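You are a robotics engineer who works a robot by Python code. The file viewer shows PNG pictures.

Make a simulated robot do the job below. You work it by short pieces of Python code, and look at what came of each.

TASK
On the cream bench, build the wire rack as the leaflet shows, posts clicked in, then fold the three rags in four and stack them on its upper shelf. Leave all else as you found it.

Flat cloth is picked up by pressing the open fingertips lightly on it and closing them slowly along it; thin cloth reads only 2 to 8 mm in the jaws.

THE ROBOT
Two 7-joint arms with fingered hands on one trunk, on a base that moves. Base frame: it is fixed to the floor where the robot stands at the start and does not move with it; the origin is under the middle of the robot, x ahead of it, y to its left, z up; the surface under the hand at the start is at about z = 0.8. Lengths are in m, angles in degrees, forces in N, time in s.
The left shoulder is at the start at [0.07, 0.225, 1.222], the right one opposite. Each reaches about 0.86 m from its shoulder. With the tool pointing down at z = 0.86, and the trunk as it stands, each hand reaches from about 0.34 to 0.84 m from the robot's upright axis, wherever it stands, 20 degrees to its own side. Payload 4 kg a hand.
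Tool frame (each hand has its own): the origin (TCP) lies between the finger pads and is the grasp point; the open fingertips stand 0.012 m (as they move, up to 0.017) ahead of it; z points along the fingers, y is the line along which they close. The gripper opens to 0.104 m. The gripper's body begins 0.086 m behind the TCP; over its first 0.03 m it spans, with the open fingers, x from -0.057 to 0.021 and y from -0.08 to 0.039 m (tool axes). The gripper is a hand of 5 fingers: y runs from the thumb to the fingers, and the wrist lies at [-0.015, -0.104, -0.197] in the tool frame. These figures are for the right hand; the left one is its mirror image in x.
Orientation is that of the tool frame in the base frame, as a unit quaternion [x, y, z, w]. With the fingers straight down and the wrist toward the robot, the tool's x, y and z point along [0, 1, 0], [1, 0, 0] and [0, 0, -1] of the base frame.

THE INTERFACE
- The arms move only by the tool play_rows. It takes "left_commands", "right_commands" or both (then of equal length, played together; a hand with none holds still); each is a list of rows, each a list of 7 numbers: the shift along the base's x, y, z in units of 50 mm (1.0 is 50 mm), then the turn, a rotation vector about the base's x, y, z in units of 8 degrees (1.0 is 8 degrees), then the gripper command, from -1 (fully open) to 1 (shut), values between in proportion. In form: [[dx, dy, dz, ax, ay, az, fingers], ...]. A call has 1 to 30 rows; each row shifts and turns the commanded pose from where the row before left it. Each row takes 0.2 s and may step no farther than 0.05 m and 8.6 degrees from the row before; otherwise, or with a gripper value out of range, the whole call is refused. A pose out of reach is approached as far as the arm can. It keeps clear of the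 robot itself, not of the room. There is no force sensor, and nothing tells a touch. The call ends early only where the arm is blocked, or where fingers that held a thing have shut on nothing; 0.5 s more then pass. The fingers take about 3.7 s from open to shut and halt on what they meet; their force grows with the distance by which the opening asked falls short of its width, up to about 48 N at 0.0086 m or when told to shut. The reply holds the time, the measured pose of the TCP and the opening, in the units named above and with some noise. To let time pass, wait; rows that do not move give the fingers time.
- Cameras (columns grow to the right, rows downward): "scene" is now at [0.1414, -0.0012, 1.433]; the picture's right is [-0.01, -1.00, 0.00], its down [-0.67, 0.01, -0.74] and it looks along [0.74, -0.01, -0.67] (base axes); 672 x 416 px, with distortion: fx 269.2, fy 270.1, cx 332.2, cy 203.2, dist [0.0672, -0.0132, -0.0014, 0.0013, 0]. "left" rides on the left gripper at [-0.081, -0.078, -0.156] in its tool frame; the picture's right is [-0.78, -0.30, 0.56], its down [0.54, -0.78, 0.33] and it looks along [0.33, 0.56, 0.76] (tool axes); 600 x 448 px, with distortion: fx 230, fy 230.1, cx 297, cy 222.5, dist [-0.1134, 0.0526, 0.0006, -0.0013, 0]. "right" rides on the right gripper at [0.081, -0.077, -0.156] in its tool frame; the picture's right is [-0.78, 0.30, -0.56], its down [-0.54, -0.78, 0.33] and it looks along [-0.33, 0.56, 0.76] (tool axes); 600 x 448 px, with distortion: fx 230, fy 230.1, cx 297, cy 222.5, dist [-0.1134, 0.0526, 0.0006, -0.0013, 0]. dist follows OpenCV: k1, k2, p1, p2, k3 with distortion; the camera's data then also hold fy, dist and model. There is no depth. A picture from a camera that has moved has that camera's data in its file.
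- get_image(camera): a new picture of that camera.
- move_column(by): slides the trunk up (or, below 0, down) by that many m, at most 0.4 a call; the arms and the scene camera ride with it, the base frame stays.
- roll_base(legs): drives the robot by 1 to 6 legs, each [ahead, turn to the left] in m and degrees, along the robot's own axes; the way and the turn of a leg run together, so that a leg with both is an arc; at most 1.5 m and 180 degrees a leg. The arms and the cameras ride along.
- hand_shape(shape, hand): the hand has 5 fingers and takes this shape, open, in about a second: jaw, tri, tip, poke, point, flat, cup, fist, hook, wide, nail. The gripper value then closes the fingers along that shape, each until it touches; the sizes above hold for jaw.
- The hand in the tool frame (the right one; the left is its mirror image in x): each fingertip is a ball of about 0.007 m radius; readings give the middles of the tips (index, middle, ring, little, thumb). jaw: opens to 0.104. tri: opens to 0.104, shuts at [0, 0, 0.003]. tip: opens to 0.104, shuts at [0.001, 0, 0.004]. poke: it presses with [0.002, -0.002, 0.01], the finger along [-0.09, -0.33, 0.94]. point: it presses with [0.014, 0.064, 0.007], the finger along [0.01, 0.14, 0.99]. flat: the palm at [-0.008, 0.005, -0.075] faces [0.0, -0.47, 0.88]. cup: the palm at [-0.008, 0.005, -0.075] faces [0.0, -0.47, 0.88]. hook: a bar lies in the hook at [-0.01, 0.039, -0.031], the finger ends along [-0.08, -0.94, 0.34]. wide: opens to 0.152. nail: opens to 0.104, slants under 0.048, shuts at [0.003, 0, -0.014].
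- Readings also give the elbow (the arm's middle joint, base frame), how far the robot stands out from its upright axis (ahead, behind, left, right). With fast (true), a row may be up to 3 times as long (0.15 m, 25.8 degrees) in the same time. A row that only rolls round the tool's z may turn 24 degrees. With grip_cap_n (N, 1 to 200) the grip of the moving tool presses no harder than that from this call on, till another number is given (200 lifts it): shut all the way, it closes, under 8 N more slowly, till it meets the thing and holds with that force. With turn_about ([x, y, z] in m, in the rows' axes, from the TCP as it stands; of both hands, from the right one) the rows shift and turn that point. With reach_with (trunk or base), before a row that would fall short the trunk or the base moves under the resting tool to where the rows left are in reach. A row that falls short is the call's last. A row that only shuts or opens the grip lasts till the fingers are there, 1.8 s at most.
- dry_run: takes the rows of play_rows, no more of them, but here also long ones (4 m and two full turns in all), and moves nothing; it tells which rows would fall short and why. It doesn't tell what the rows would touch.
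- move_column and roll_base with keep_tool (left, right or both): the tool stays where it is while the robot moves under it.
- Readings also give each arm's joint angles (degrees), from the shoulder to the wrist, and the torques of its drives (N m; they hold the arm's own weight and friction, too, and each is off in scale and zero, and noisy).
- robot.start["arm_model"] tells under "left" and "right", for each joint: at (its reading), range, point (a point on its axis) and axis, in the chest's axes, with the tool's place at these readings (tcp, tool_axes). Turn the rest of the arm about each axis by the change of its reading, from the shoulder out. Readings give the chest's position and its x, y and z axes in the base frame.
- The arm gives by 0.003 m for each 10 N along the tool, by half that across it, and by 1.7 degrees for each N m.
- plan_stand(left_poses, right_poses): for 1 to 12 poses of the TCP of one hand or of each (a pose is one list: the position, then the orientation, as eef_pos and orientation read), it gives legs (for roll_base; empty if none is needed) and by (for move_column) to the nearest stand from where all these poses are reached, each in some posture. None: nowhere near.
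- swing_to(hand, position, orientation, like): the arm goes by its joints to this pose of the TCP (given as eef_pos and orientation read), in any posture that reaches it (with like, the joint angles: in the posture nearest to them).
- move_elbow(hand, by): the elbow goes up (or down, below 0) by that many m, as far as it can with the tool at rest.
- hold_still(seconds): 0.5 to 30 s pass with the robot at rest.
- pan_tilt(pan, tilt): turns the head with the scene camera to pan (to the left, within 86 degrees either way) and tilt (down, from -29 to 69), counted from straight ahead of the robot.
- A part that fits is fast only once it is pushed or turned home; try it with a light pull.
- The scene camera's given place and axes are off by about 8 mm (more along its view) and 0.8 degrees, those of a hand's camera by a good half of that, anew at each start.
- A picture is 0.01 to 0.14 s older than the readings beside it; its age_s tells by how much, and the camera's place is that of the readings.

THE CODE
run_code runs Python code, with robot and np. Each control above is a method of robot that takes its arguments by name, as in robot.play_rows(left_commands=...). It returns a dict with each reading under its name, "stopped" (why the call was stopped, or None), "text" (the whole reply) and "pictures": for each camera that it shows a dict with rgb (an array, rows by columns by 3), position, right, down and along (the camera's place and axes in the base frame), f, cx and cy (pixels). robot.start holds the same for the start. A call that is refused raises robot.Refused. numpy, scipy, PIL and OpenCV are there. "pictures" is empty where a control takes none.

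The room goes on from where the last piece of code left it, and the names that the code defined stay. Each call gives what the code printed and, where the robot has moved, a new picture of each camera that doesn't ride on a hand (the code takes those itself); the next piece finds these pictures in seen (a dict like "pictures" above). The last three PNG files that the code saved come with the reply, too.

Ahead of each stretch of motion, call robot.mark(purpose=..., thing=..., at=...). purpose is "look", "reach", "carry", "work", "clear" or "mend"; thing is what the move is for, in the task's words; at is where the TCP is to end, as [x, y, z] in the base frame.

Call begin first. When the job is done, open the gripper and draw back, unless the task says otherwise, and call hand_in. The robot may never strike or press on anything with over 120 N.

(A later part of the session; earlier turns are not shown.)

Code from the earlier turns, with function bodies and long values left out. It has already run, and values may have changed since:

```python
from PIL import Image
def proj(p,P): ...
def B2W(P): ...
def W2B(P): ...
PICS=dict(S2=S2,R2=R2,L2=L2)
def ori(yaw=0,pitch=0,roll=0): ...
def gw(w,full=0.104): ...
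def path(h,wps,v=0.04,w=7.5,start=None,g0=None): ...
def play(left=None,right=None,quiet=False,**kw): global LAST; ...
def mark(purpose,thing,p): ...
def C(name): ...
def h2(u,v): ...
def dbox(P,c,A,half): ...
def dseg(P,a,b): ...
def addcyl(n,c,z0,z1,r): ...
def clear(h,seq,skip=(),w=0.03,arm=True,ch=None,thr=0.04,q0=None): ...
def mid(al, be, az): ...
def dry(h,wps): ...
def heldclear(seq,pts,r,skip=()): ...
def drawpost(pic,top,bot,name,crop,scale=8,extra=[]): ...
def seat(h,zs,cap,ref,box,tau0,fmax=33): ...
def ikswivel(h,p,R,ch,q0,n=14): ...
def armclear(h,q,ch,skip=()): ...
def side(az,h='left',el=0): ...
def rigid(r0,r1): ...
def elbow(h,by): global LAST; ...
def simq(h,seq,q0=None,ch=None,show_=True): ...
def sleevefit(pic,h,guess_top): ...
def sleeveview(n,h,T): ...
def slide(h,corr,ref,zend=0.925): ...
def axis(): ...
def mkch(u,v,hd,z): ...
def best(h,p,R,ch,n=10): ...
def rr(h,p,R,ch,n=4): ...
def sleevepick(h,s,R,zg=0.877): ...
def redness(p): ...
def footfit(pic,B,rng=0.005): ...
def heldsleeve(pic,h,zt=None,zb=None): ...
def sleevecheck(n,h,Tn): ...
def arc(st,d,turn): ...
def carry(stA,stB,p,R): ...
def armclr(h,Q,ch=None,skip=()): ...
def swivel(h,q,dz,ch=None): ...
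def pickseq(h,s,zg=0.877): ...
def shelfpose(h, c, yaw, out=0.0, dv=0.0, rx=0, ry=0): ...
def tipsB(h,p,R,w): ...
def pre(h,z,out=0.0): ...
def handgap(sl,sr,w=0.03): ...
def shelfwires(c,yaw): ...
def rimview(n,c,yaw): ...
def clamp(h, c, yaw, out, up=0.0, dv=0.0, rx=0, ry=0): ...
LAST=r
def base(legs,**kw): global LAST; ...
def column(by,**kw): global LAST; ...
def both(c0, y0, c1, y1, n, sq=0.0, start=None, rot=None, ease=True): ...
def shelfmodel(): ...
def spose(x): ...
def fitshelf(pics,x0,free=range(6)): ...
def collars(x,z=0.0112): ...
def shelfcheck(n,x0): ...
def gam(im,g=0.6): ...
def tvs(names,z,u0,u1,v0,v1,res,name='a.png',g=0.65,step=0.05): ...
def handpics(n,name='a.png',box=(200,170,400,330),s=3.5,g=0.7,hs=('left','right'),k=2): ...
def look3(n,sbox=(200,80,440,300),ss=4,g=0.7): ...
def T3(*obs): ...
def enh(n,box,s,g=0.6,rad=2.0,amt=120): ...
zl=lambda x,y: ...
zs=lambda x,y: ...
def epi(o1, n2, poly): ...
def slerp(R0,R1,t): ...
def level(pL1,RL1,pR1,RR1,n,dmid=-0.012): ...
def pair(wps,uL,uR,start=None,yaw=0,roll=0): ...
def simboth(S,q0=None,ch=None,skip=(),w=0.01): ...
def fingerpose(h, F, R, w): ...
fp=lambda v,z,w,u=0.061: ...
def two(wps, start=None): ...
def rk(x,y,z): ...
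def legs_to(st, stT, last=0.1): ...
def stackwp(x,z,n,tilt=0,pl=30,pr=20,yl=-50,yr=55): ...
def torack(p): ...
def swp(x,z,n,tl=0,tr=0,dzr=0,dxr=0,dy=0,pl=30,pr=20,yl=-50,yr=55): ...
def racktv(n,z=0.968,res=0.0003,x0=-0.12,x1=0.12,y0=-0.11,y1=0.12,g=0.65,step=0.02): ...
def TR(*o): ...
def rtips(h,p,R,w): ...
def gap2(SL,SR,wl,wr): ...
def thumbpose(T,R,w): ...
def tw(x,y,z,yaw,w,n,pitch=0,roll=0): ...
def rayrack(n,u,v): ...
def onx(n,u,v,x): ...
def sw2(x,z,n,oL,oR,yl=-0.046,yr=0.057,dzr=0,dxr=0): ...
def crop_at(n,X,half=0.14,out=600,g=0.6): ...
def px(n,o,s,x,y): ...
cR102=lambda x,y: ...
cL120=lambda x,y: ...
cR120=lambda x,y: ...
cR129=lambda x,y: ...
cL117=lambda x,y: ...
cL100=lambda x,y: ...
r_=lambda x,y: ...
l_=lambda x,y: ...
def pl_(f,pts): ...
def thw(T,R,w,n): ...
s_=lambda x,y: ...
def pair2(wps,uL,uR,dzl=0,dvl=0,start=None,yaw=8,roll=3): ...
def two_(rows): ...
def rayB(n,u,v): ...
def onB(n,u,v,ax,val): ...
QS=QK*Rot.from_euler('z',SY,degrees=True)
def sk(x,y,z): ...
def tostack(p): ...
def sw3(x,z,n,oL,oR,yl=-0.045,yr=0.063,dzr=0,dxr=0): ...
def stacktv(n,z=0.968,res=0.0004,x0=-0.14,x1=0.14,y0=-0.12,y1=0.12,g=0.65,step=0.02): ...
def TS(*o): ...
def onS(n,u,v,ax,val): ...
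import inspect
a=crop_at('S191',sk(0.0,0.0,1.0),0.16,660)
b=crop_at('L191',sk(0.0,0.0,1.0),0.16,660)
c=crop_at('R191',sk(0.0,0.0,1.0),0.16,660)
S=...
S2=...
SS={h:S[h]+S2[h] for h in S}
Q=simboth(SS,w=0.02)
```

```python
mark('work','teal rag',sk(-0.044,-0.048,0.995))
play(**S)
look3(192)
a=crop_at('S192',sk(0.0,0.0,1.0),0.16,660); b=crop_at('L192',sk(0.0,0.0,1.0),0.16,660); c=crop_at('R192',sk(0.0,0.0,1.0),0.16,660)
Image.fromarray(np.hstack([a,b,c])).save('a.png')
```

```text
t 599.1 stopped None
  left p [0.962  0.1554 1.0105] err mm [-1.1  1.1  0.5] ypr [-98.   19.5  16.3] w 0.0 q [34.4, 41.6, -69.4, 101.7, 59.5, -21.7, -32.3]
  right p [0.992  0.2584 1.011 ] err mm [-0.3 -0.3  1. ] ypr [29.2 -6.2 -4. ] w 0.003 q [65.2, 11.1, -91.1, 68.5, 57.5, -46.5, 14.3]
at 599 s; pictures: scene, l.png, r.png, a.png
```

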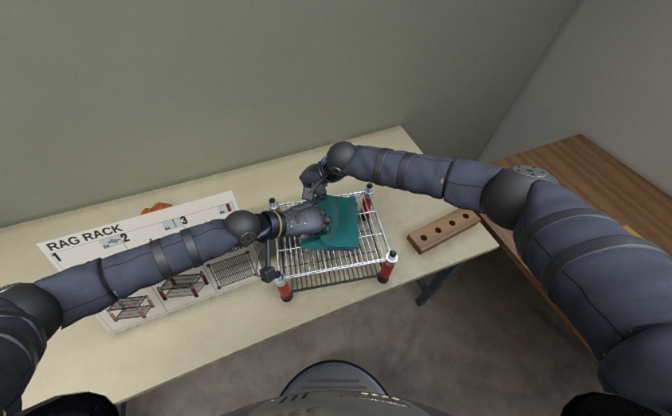

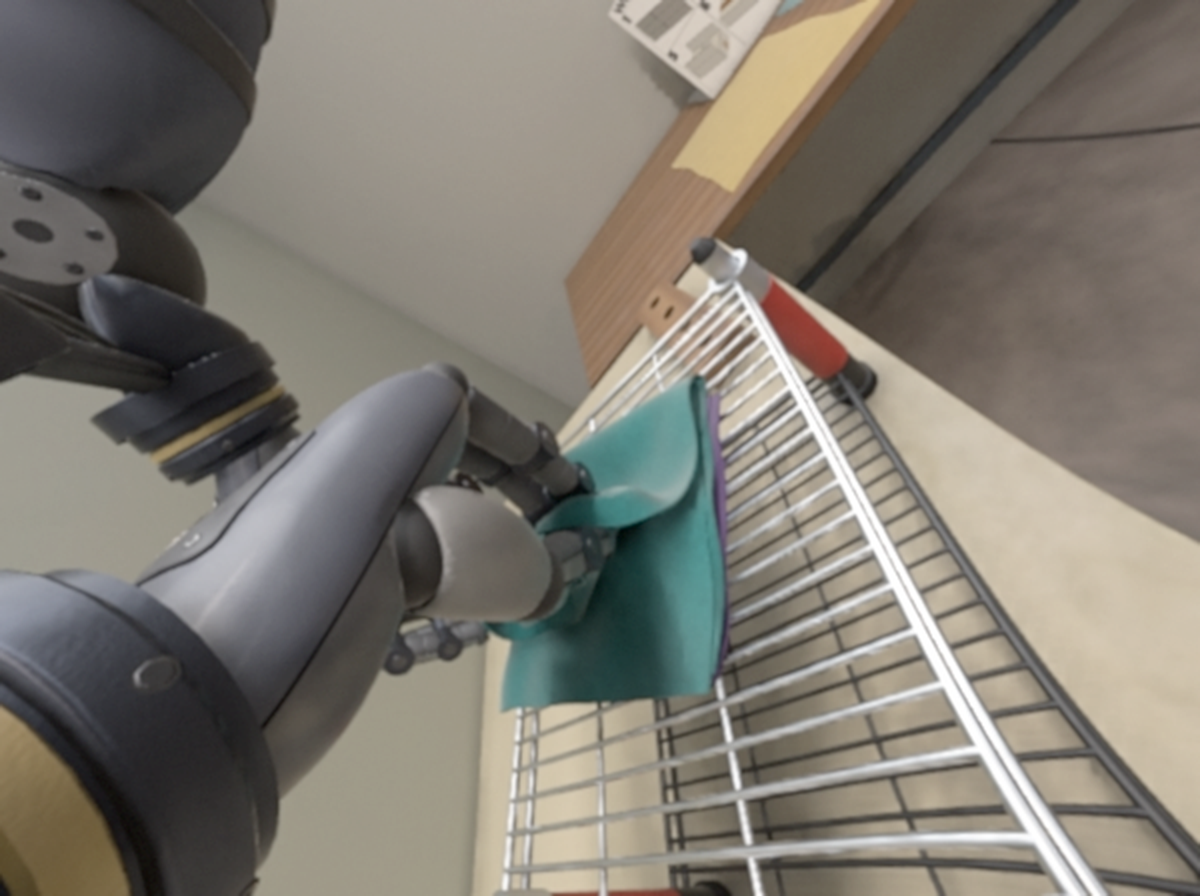

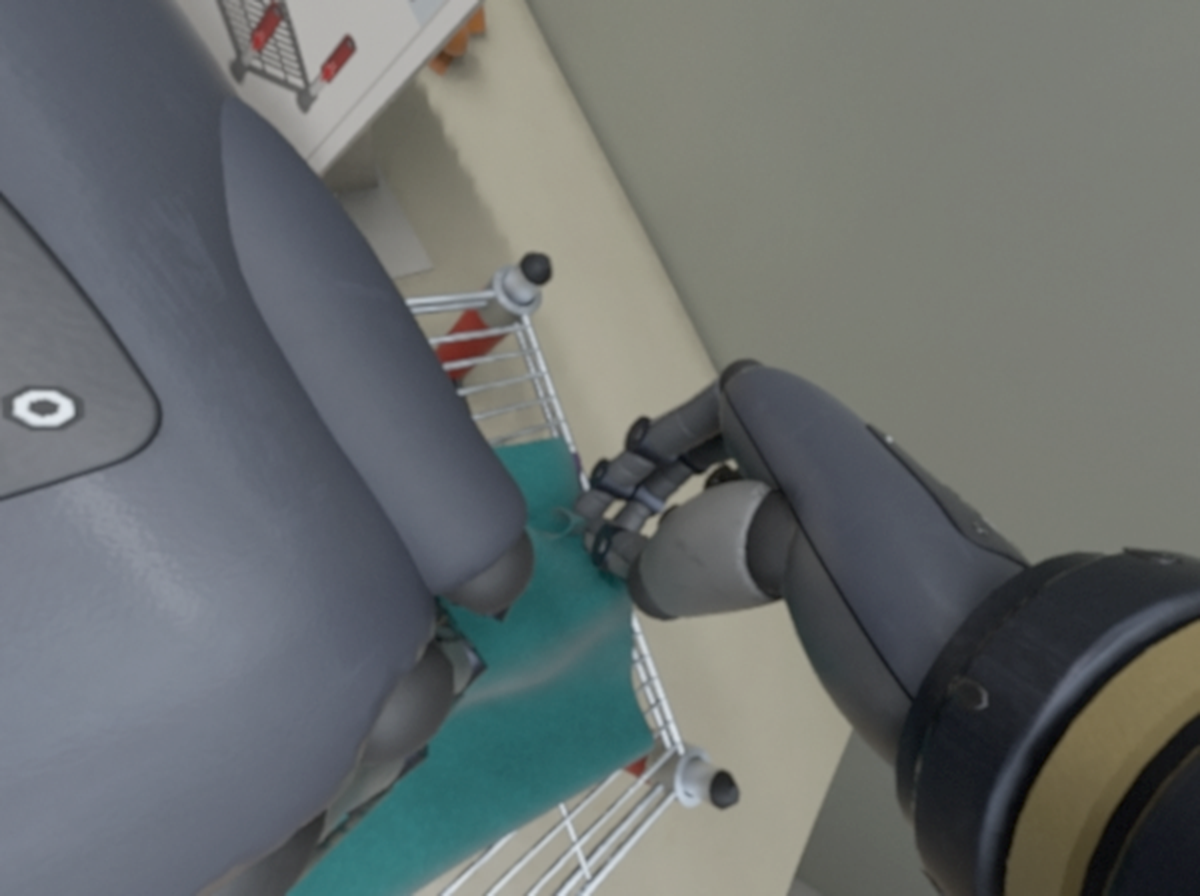

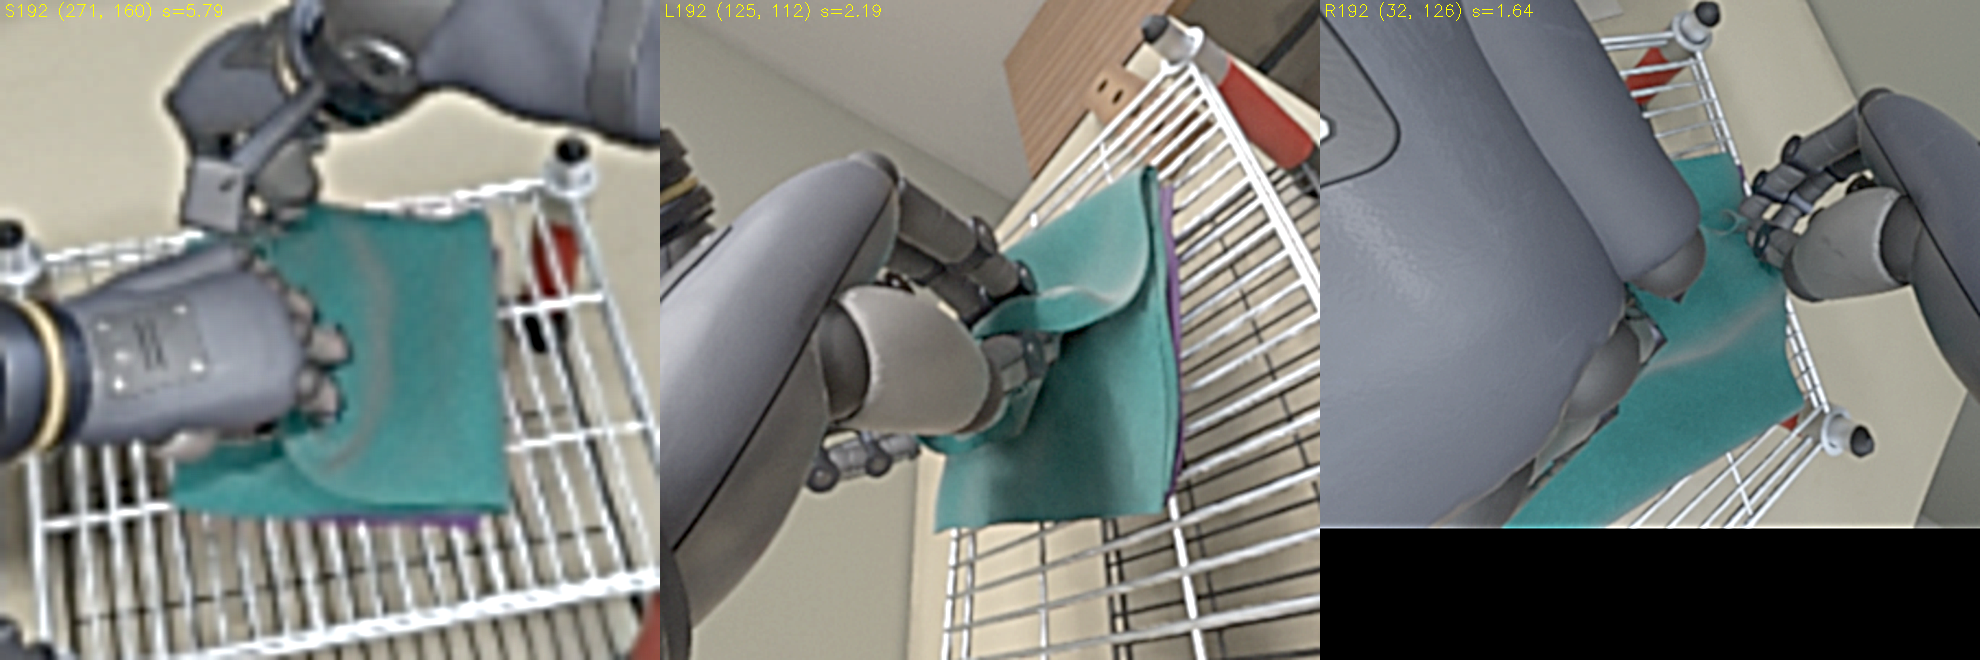

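```python
Image.fromarray(np.hstack([stacktv('S192',0.978,res=0.00045),stacktv('L192',0.978,res=0.00045),stacktv('R192',0.978,res=0.00045)])).save('a.png')
print('crease near',TS(('S192',271+505/5.79,160+508/5.79),('L192',698/2,377/2)))
print('crease far',TS(('S192',271+487/5.79,160+212/5.79),('R192',652/2,748/2)))
print('foot near',TS(('S192',271+172/5.79,160+506/5.79),('L192',712/2,692/2)))
print('foot far',TS(('R192',562/2,438/2),('L192',503/2,711/2)))
Image.fromarray(np.hstack([enh('L192',(220,200,380,360),6),enh('R192',(220,200,380,360),6)])).save('b.png')
```

```text
crease near (array([ 0.0797, -0.0731,  0.964 ]), [[-0.1, -0.2], [0.4, -0.2]])
crease far (array([0.0794, 0.0842, 0.9835]), [[0.0, -0.0], [-0.1, 0.0]])
foot near (array([-0.0773, -0.0698,  0.9632]), [[-0.3, -0.3], [1.0, -1.0]])
foot far (array([-0.0793,  0.0759,  0.9736]), [[0.0, -0.2], [0.1, -0.2]])
at 599 s; pictures: a.png, b.png
```

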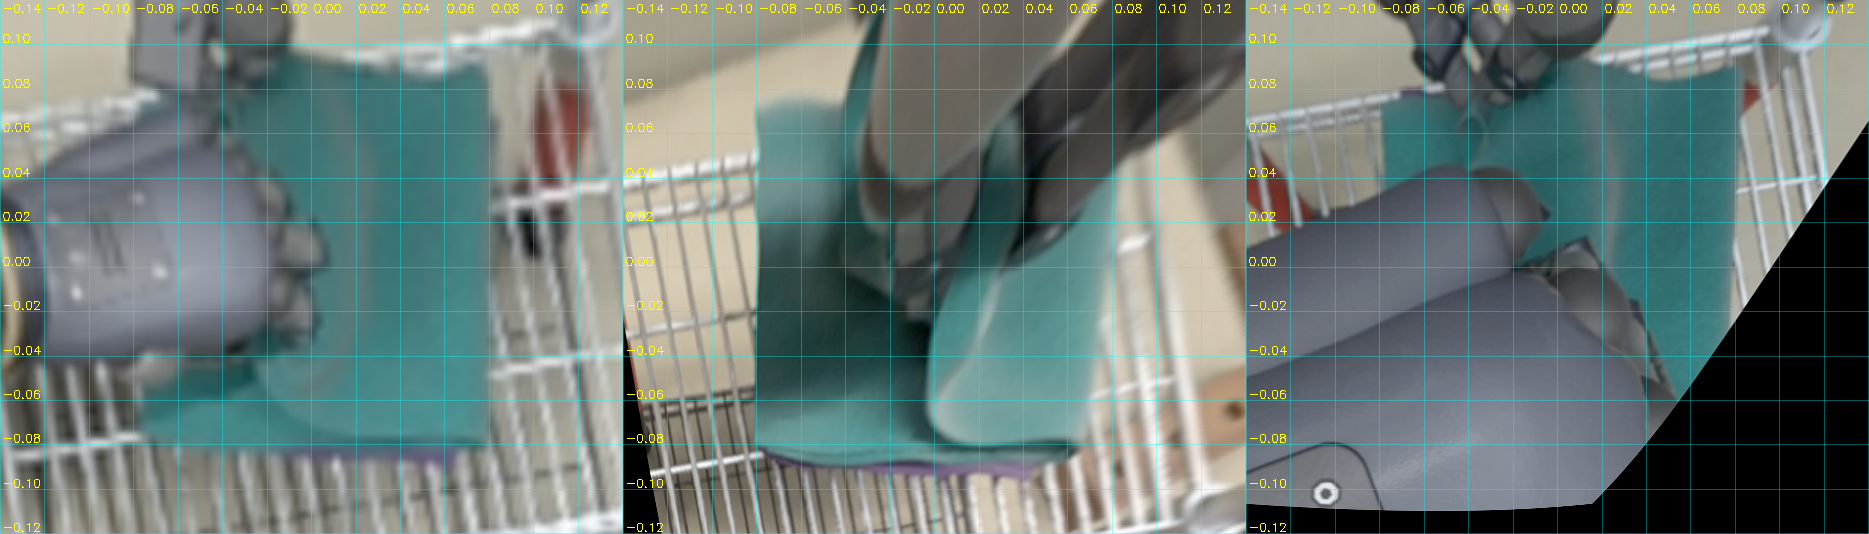

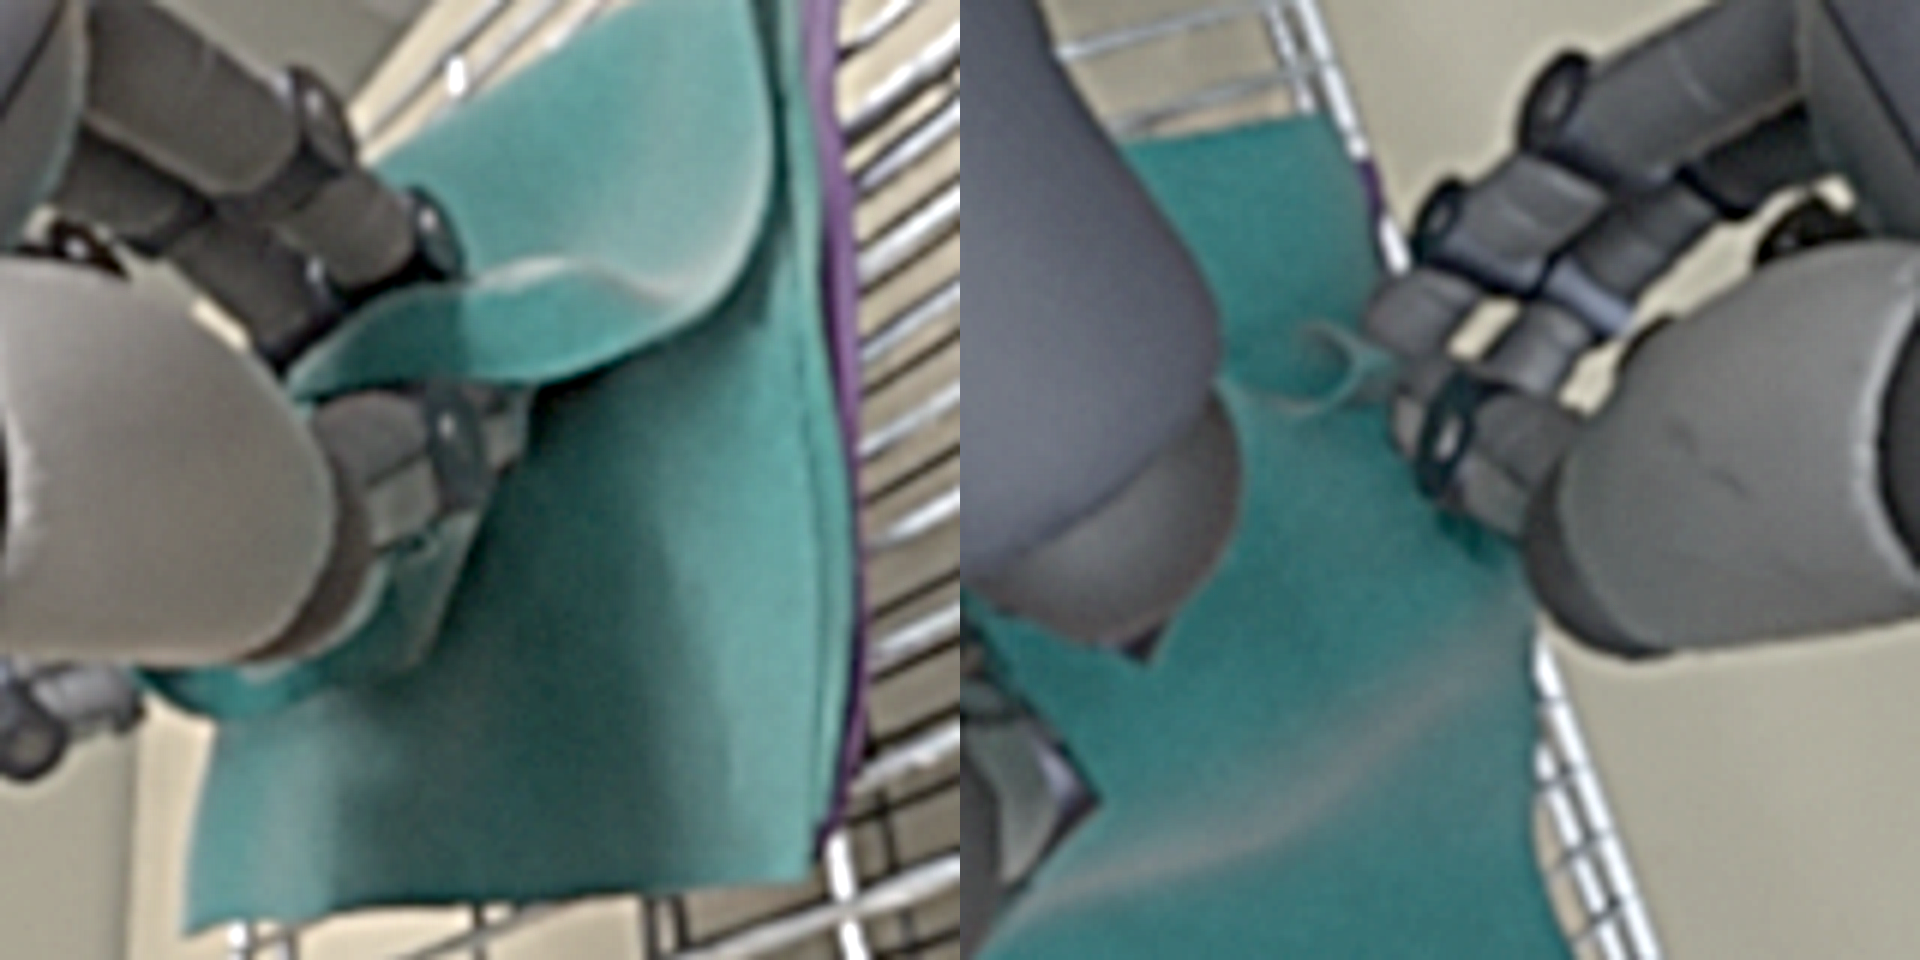

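```python
oL=QS*ori(-78,20,16); oR=QS*ori(50,-8,-4)
S={'left':path('left',[dict(p=sk(-0.044,-0.049,0.995),R=oL,n=2),dict(g=gw(0.013),n=1),dict(p=sk(-0.086,-0.051,0.995),g=gw(0.02),n=3)]),
   'right':path('right',[dict(p=sk(-0.054,0.060,0.996),R=oR,n=2),dict(g=gw(0.013),n=1),dict(p=sk(-0.096,0.060,0.996),g=gw(0.02),n=3)])}
Q=simboth(S,w=0.02)
play(**S)
look3(193)
a=crop_at('S193',sk(0.0,0.0,1.0),0.16,660); b=crop_at('L193',sk(-0.04,0.0,1.0),0.13,660); c=crop_at('R193',sk(-0.04,0.0,1.0),0.13,660)
Image.fromarray(np.hstack([a,b,c])).save('a.png')
```

```text
q end [ 36.  50. -74. 100.  90. -15. -61.] max step 7.0 min margin 43.0 joint 4 err 0.0 elbow [0.47 0.06 1.26]
arm clearance {}
clearance (m,row,sphere of 84): {'rack': (0.0205, 5, 68)} q end 
q end [ 64.  -2. -91.  54.  59. -47.  12.] max step 4.0 min margin 21.0 joint 2 err 0.0 elbow [ 1.14 -0.03  1.3 ]
arm clearance {}
clearance (m,row,sphere of 84): {'rack': (0.0243, 5, 0), 'postFL': (0.031, 5, 3)} q end 
gap 0.021 6 6
t 601.7 stopped None
  left p [0.9043 0.172  0.9963] err mm [-0.5 -0.8  1.3] ypr [-98.7  20.1  16.1] w 0.0182 q [39.5, 50.5, -78.6, 99.7, 93.6, -12.6, -62.7]
  right p [0.9345 0.28   0.9968] err mm [ 0.3 -0.3  0.8] ypr [29.2 -7.7 -4. ] w 0.0194 q [64.6, -1.4, -92.2, 54.3, 59.3, -46.2, 12.6]
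at 602 s; pictures: scene, l.png, r.png, a.png
```

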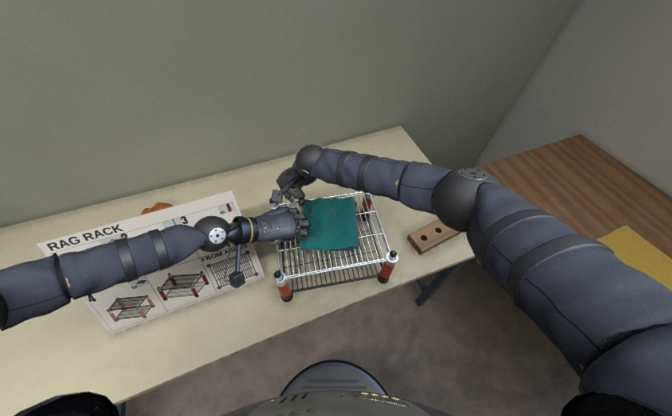

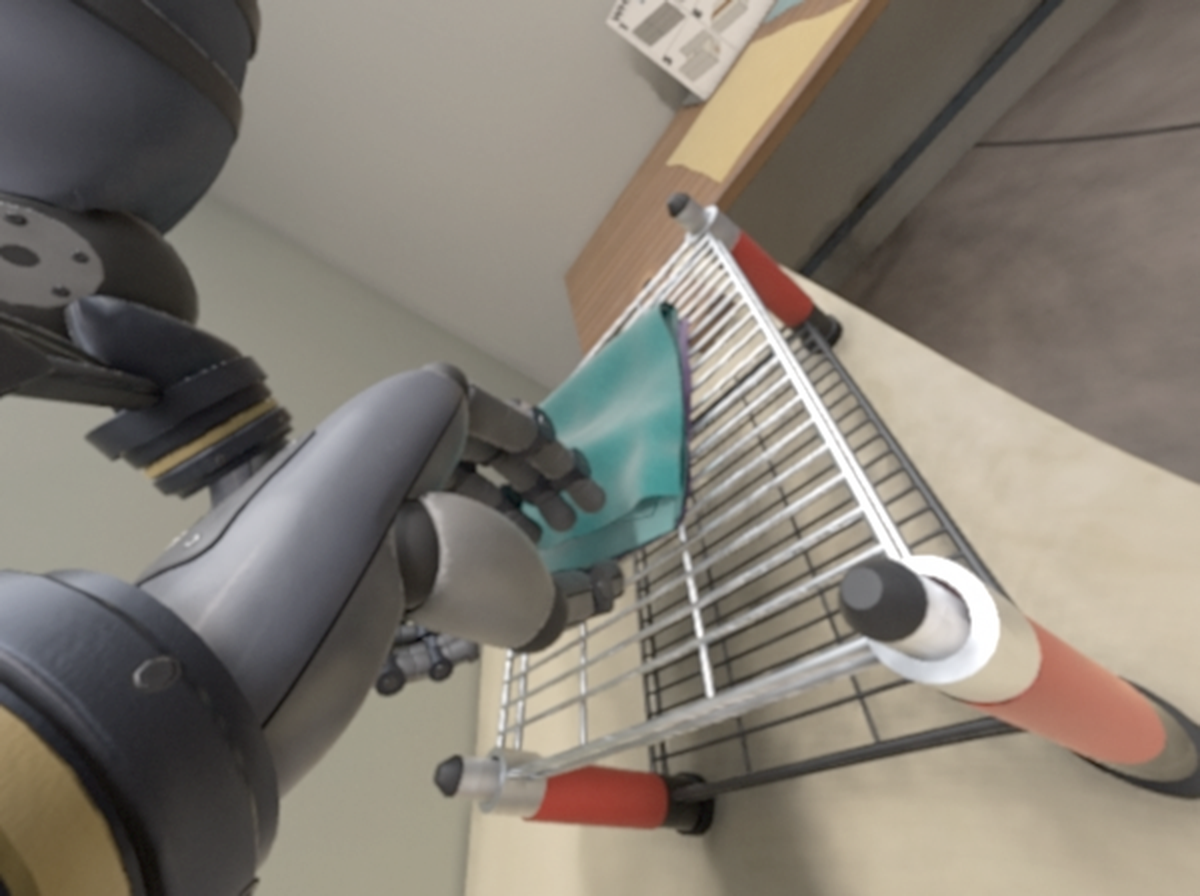

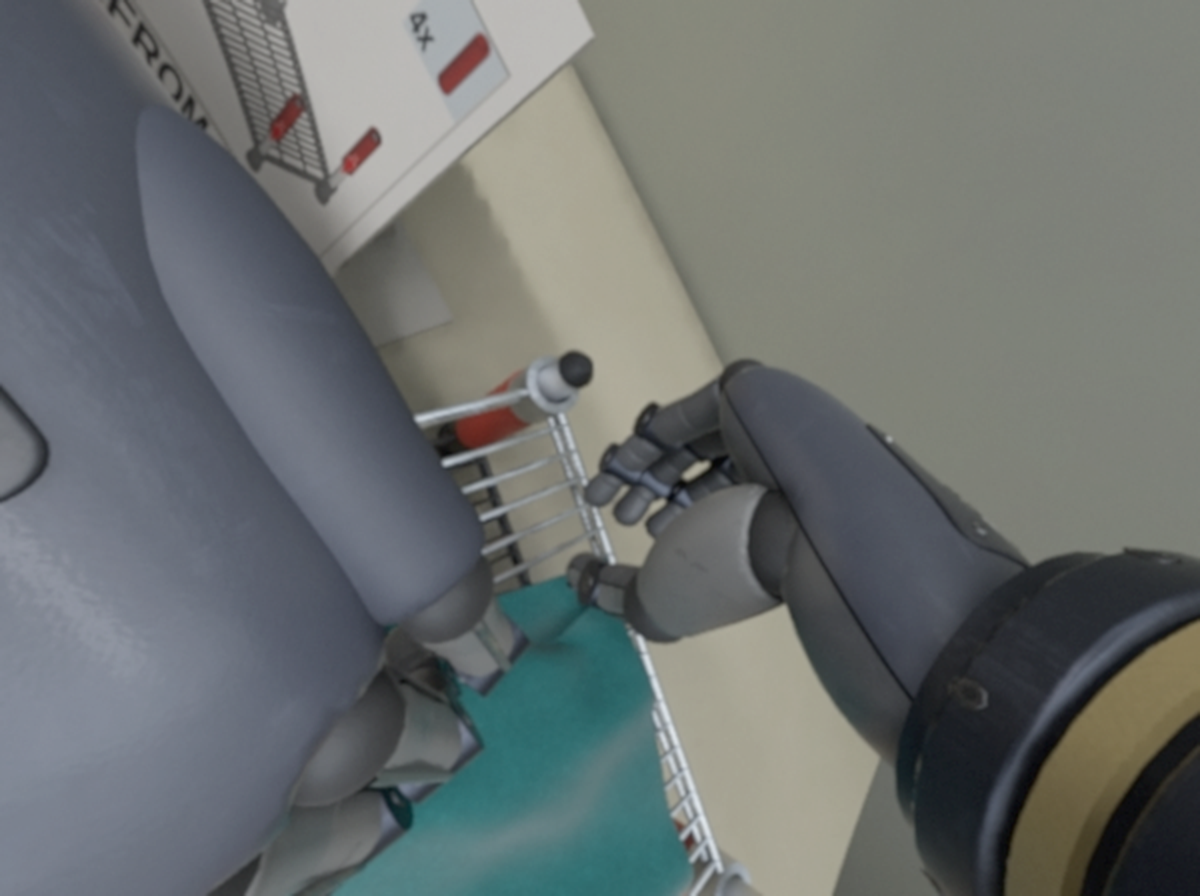

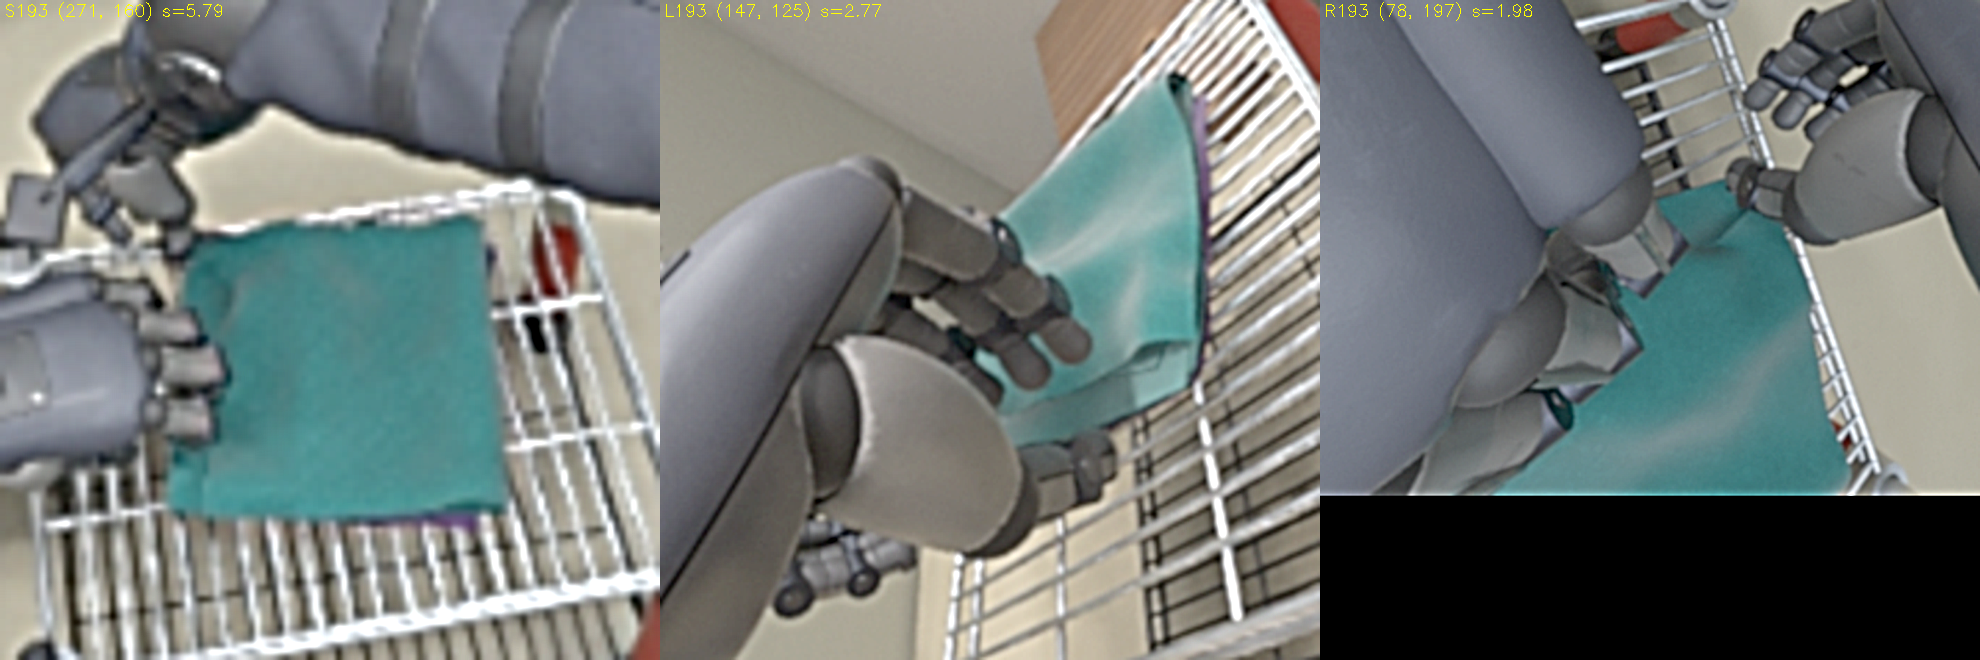

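```python
Image.fromarray(np.hstack([stacktv('S193',0.975,res=0.00045),stacktv('L193',0.972,res=0.00045),stacktv('R193',0.98,res=0.00045)])).save('a.png')
Image.fromarray(np.hstack([enh('L193',(250,200,370,320),8),enh('R193',(220,260,340,380),8)])).save('b.png')
print('top near',TS(('S193',271+203/5.79,160+505/5.79),('L193',678/2,496/2)))
print('foot near',TS(('S193',271+170/5.79,160+510/5.79),('L193',679/2,525/2)))
```

```text
top near (array([-0.0621, -0.0717,  0.9644]), [[0.1, 0.3], [-0.9, 0.5]])
foot near (array([-0.0776, -0.074 ,  0.9657]), [[0.0, 0.1], [-0.2, 0.1]])
at 602 s; pictures: a.png, b.png
```

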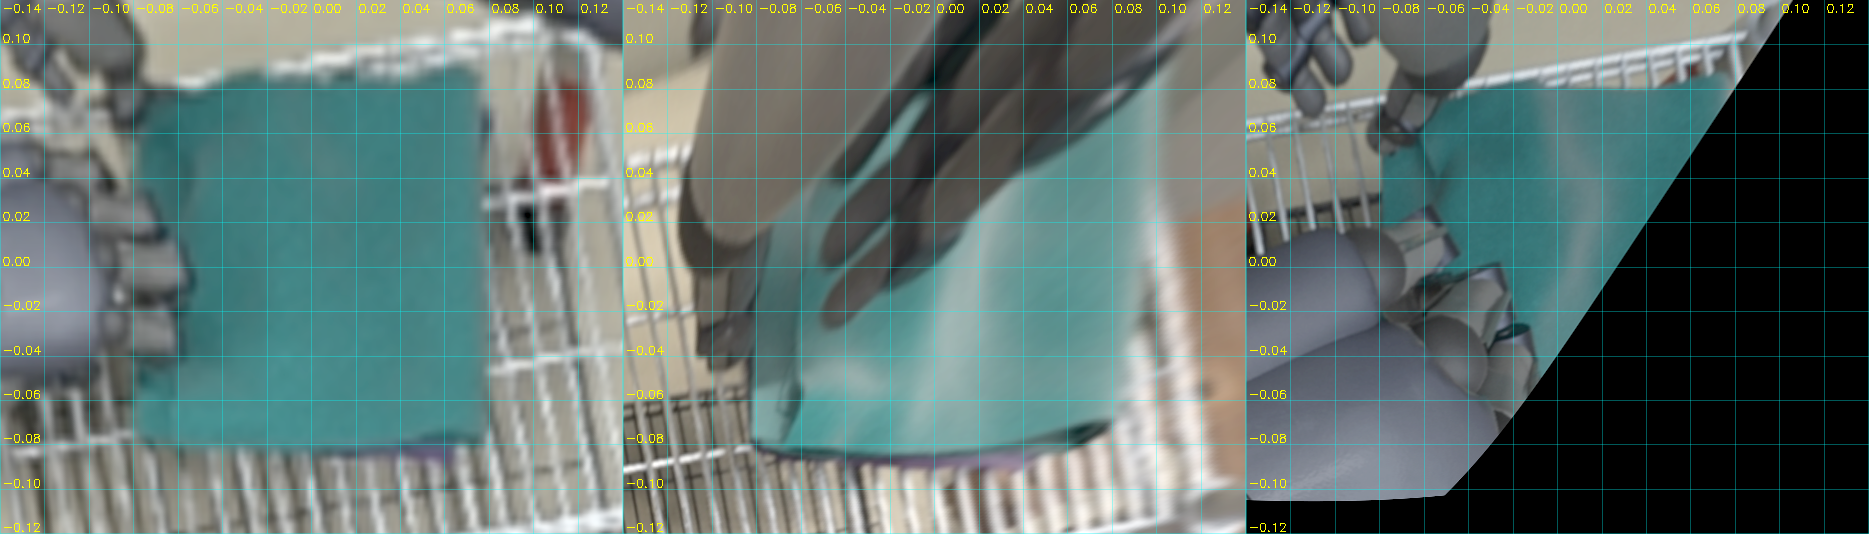

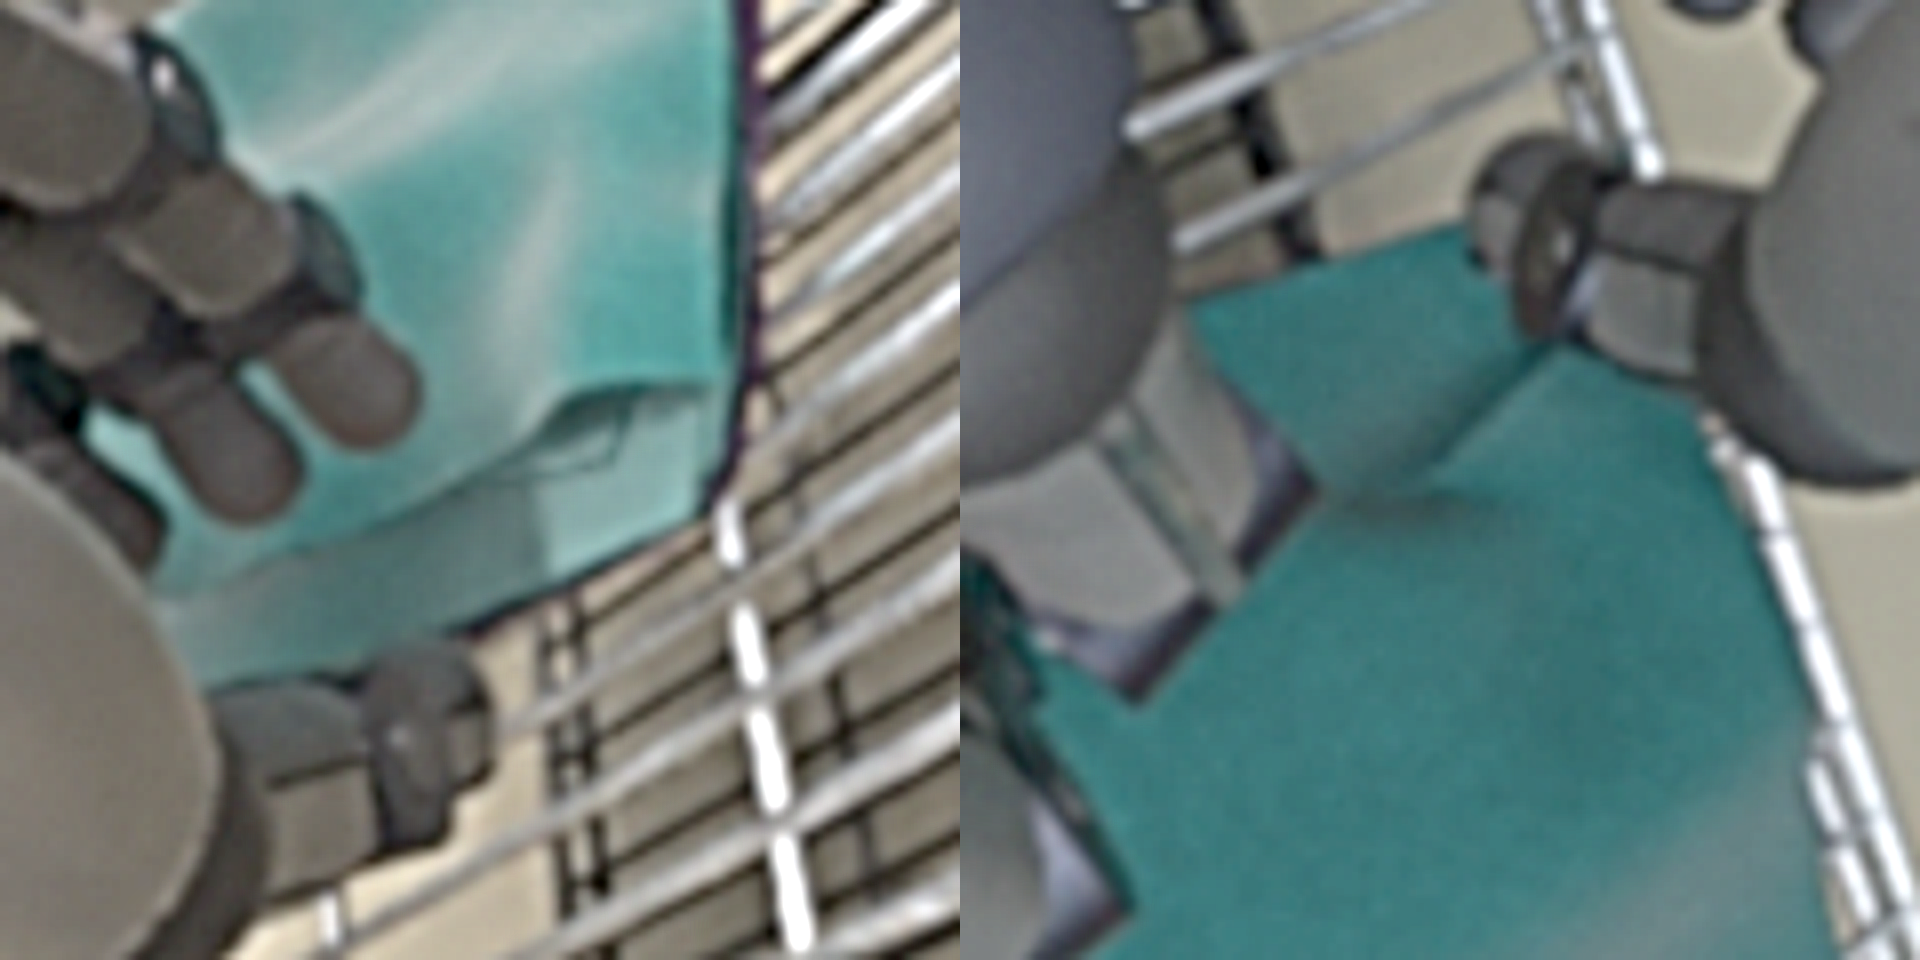

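```python
X=[0.49,0.50,0.83]
names=[n for n in PICS if True]
cand=[]
for n in names:
    try:
        p=C(n); Xw=B2W(np.array(X)); d=Xw-np.array(p['position']); 
        if d@np.array(p['along'])<0.05: continue
        uv=proj(p,Xw[None])[0]; H,W=p['rgb'].shape[:2]
        if not(10<uv[0]<W-10 and 10<uv[1]<H-10): continue
        dist=np.linalg.norm(d); r=int(0.12/dist*p['f']); x0,y0=max(0,int(uv[0])-r),max(0,int(uv[1])-r)
        im=p['rgb'][y0:int(uv[1])+r,x0:int(uv[0])+r].astype(float)
        m=(im[...,0]>1.5*im[...,1])&(im[...,1]>1.25*im[...,2])&(im[...,0]>70)
        cand.append((int(m.sum()),n,round(dist,2),W2B(np.array(p['position'])).round(2).tolist()))
    except Exception as e: pass
cand.sort(reverse=True)
for c in cand[:24]: print(c)
```

```text
(4858, 'L162', np.float64(0.66), [0.17, 0.22, 1.33])
(4520, 'L172', np.float64(0.63), [0.1, 0.06, 1.07])
(4422, 'L120', np.float64(0.64), [0.1, 0.06, 1.08])
(4238, 'L121', np.float64(0.64), [0.1, 0.05, 1.07])
(4011, 'L100', np.float64(0.71), [0.08, 0.05, 1.2])
(3979, 'L86', np.float64(0.48), [0.93, 0.54, 1.03])
(3905, 'R101', np.float64(0.5), [0.21, 0.15, 1.05])
(3875, 'L160', np.float64(0.47), [0.1, 0.26, 0.94])
(3814, 'L161', np.float64(0.47), [0.1, 0.26, 0.94])
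(3267, 'L117', np.float64(0.65), [0.1, 0.08, 1.14])
(3177, 'L91', np.float64(0.54), [0.87, 0.51, 1.22])
(3118, 'L85', np.float64(0.53), [0.93, 0.53, 1.12])
(3073, 'L0', np.float64(0.6), [0.13, 0.17, 1.18])
(2852, 'L118', np.float64(0.66), [0.12, -0.03, 0.94])
(2302, 'L116', np.float64(0.7), [0.1, -0.03, 1.09])
(2188, 'R105', np.float64(0.49), [0.21, 0.15, 1.02])
(1890, 'L123', np.float64(0.7), [0.11, -0.09, 0.92])
(1700, 'L122', np.float64(0.72), [0.11, -0.11, 0.93])
(1696, 'R168', np.float64(0.61), [0.21, 0.01, 1.06])
(1667, 'R169', np.float64(0.62), [0.2, 0.0, 1.06])
(1552, 'L171', np.float64(0.77), [0.11, -0.06, 1.19])
(1425, 'L124', np.float64(0.72), [0.12, -0.12, 0.88])
(1261, 'L127', np.float64(0.75), [0.12, -0.15, 0.87])
(1232, 'L115', np.float64(0.76), [0.1, 0.01, 1.27])
at 602 s; pictures: none, as the robot has not moved
```

```python
def sheet(names,X,half,out=640,name='a.png',cols=3,g=0.6):
    ims=[crop_at(n,X,half,out,g) for n in names]
    while len(ims)%cols: ims.append(np.zeros_like(ims[0]))
    Image.fromarray(np.vstack([np.hstack(ims[i:i+cols]) for i in range(0,len(ims),cols)])).save(name)
sheet(['L162','L172','L100','L86','R101','L160'],[0.49,0.50,0.83],0.15)
sheet(['L91','L85','L0','L171','L170','S155'],[0.49,0.50,0.83],0.15,name='b.png')
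```

```text
at 602 s; pictures: a.png, b.png
```

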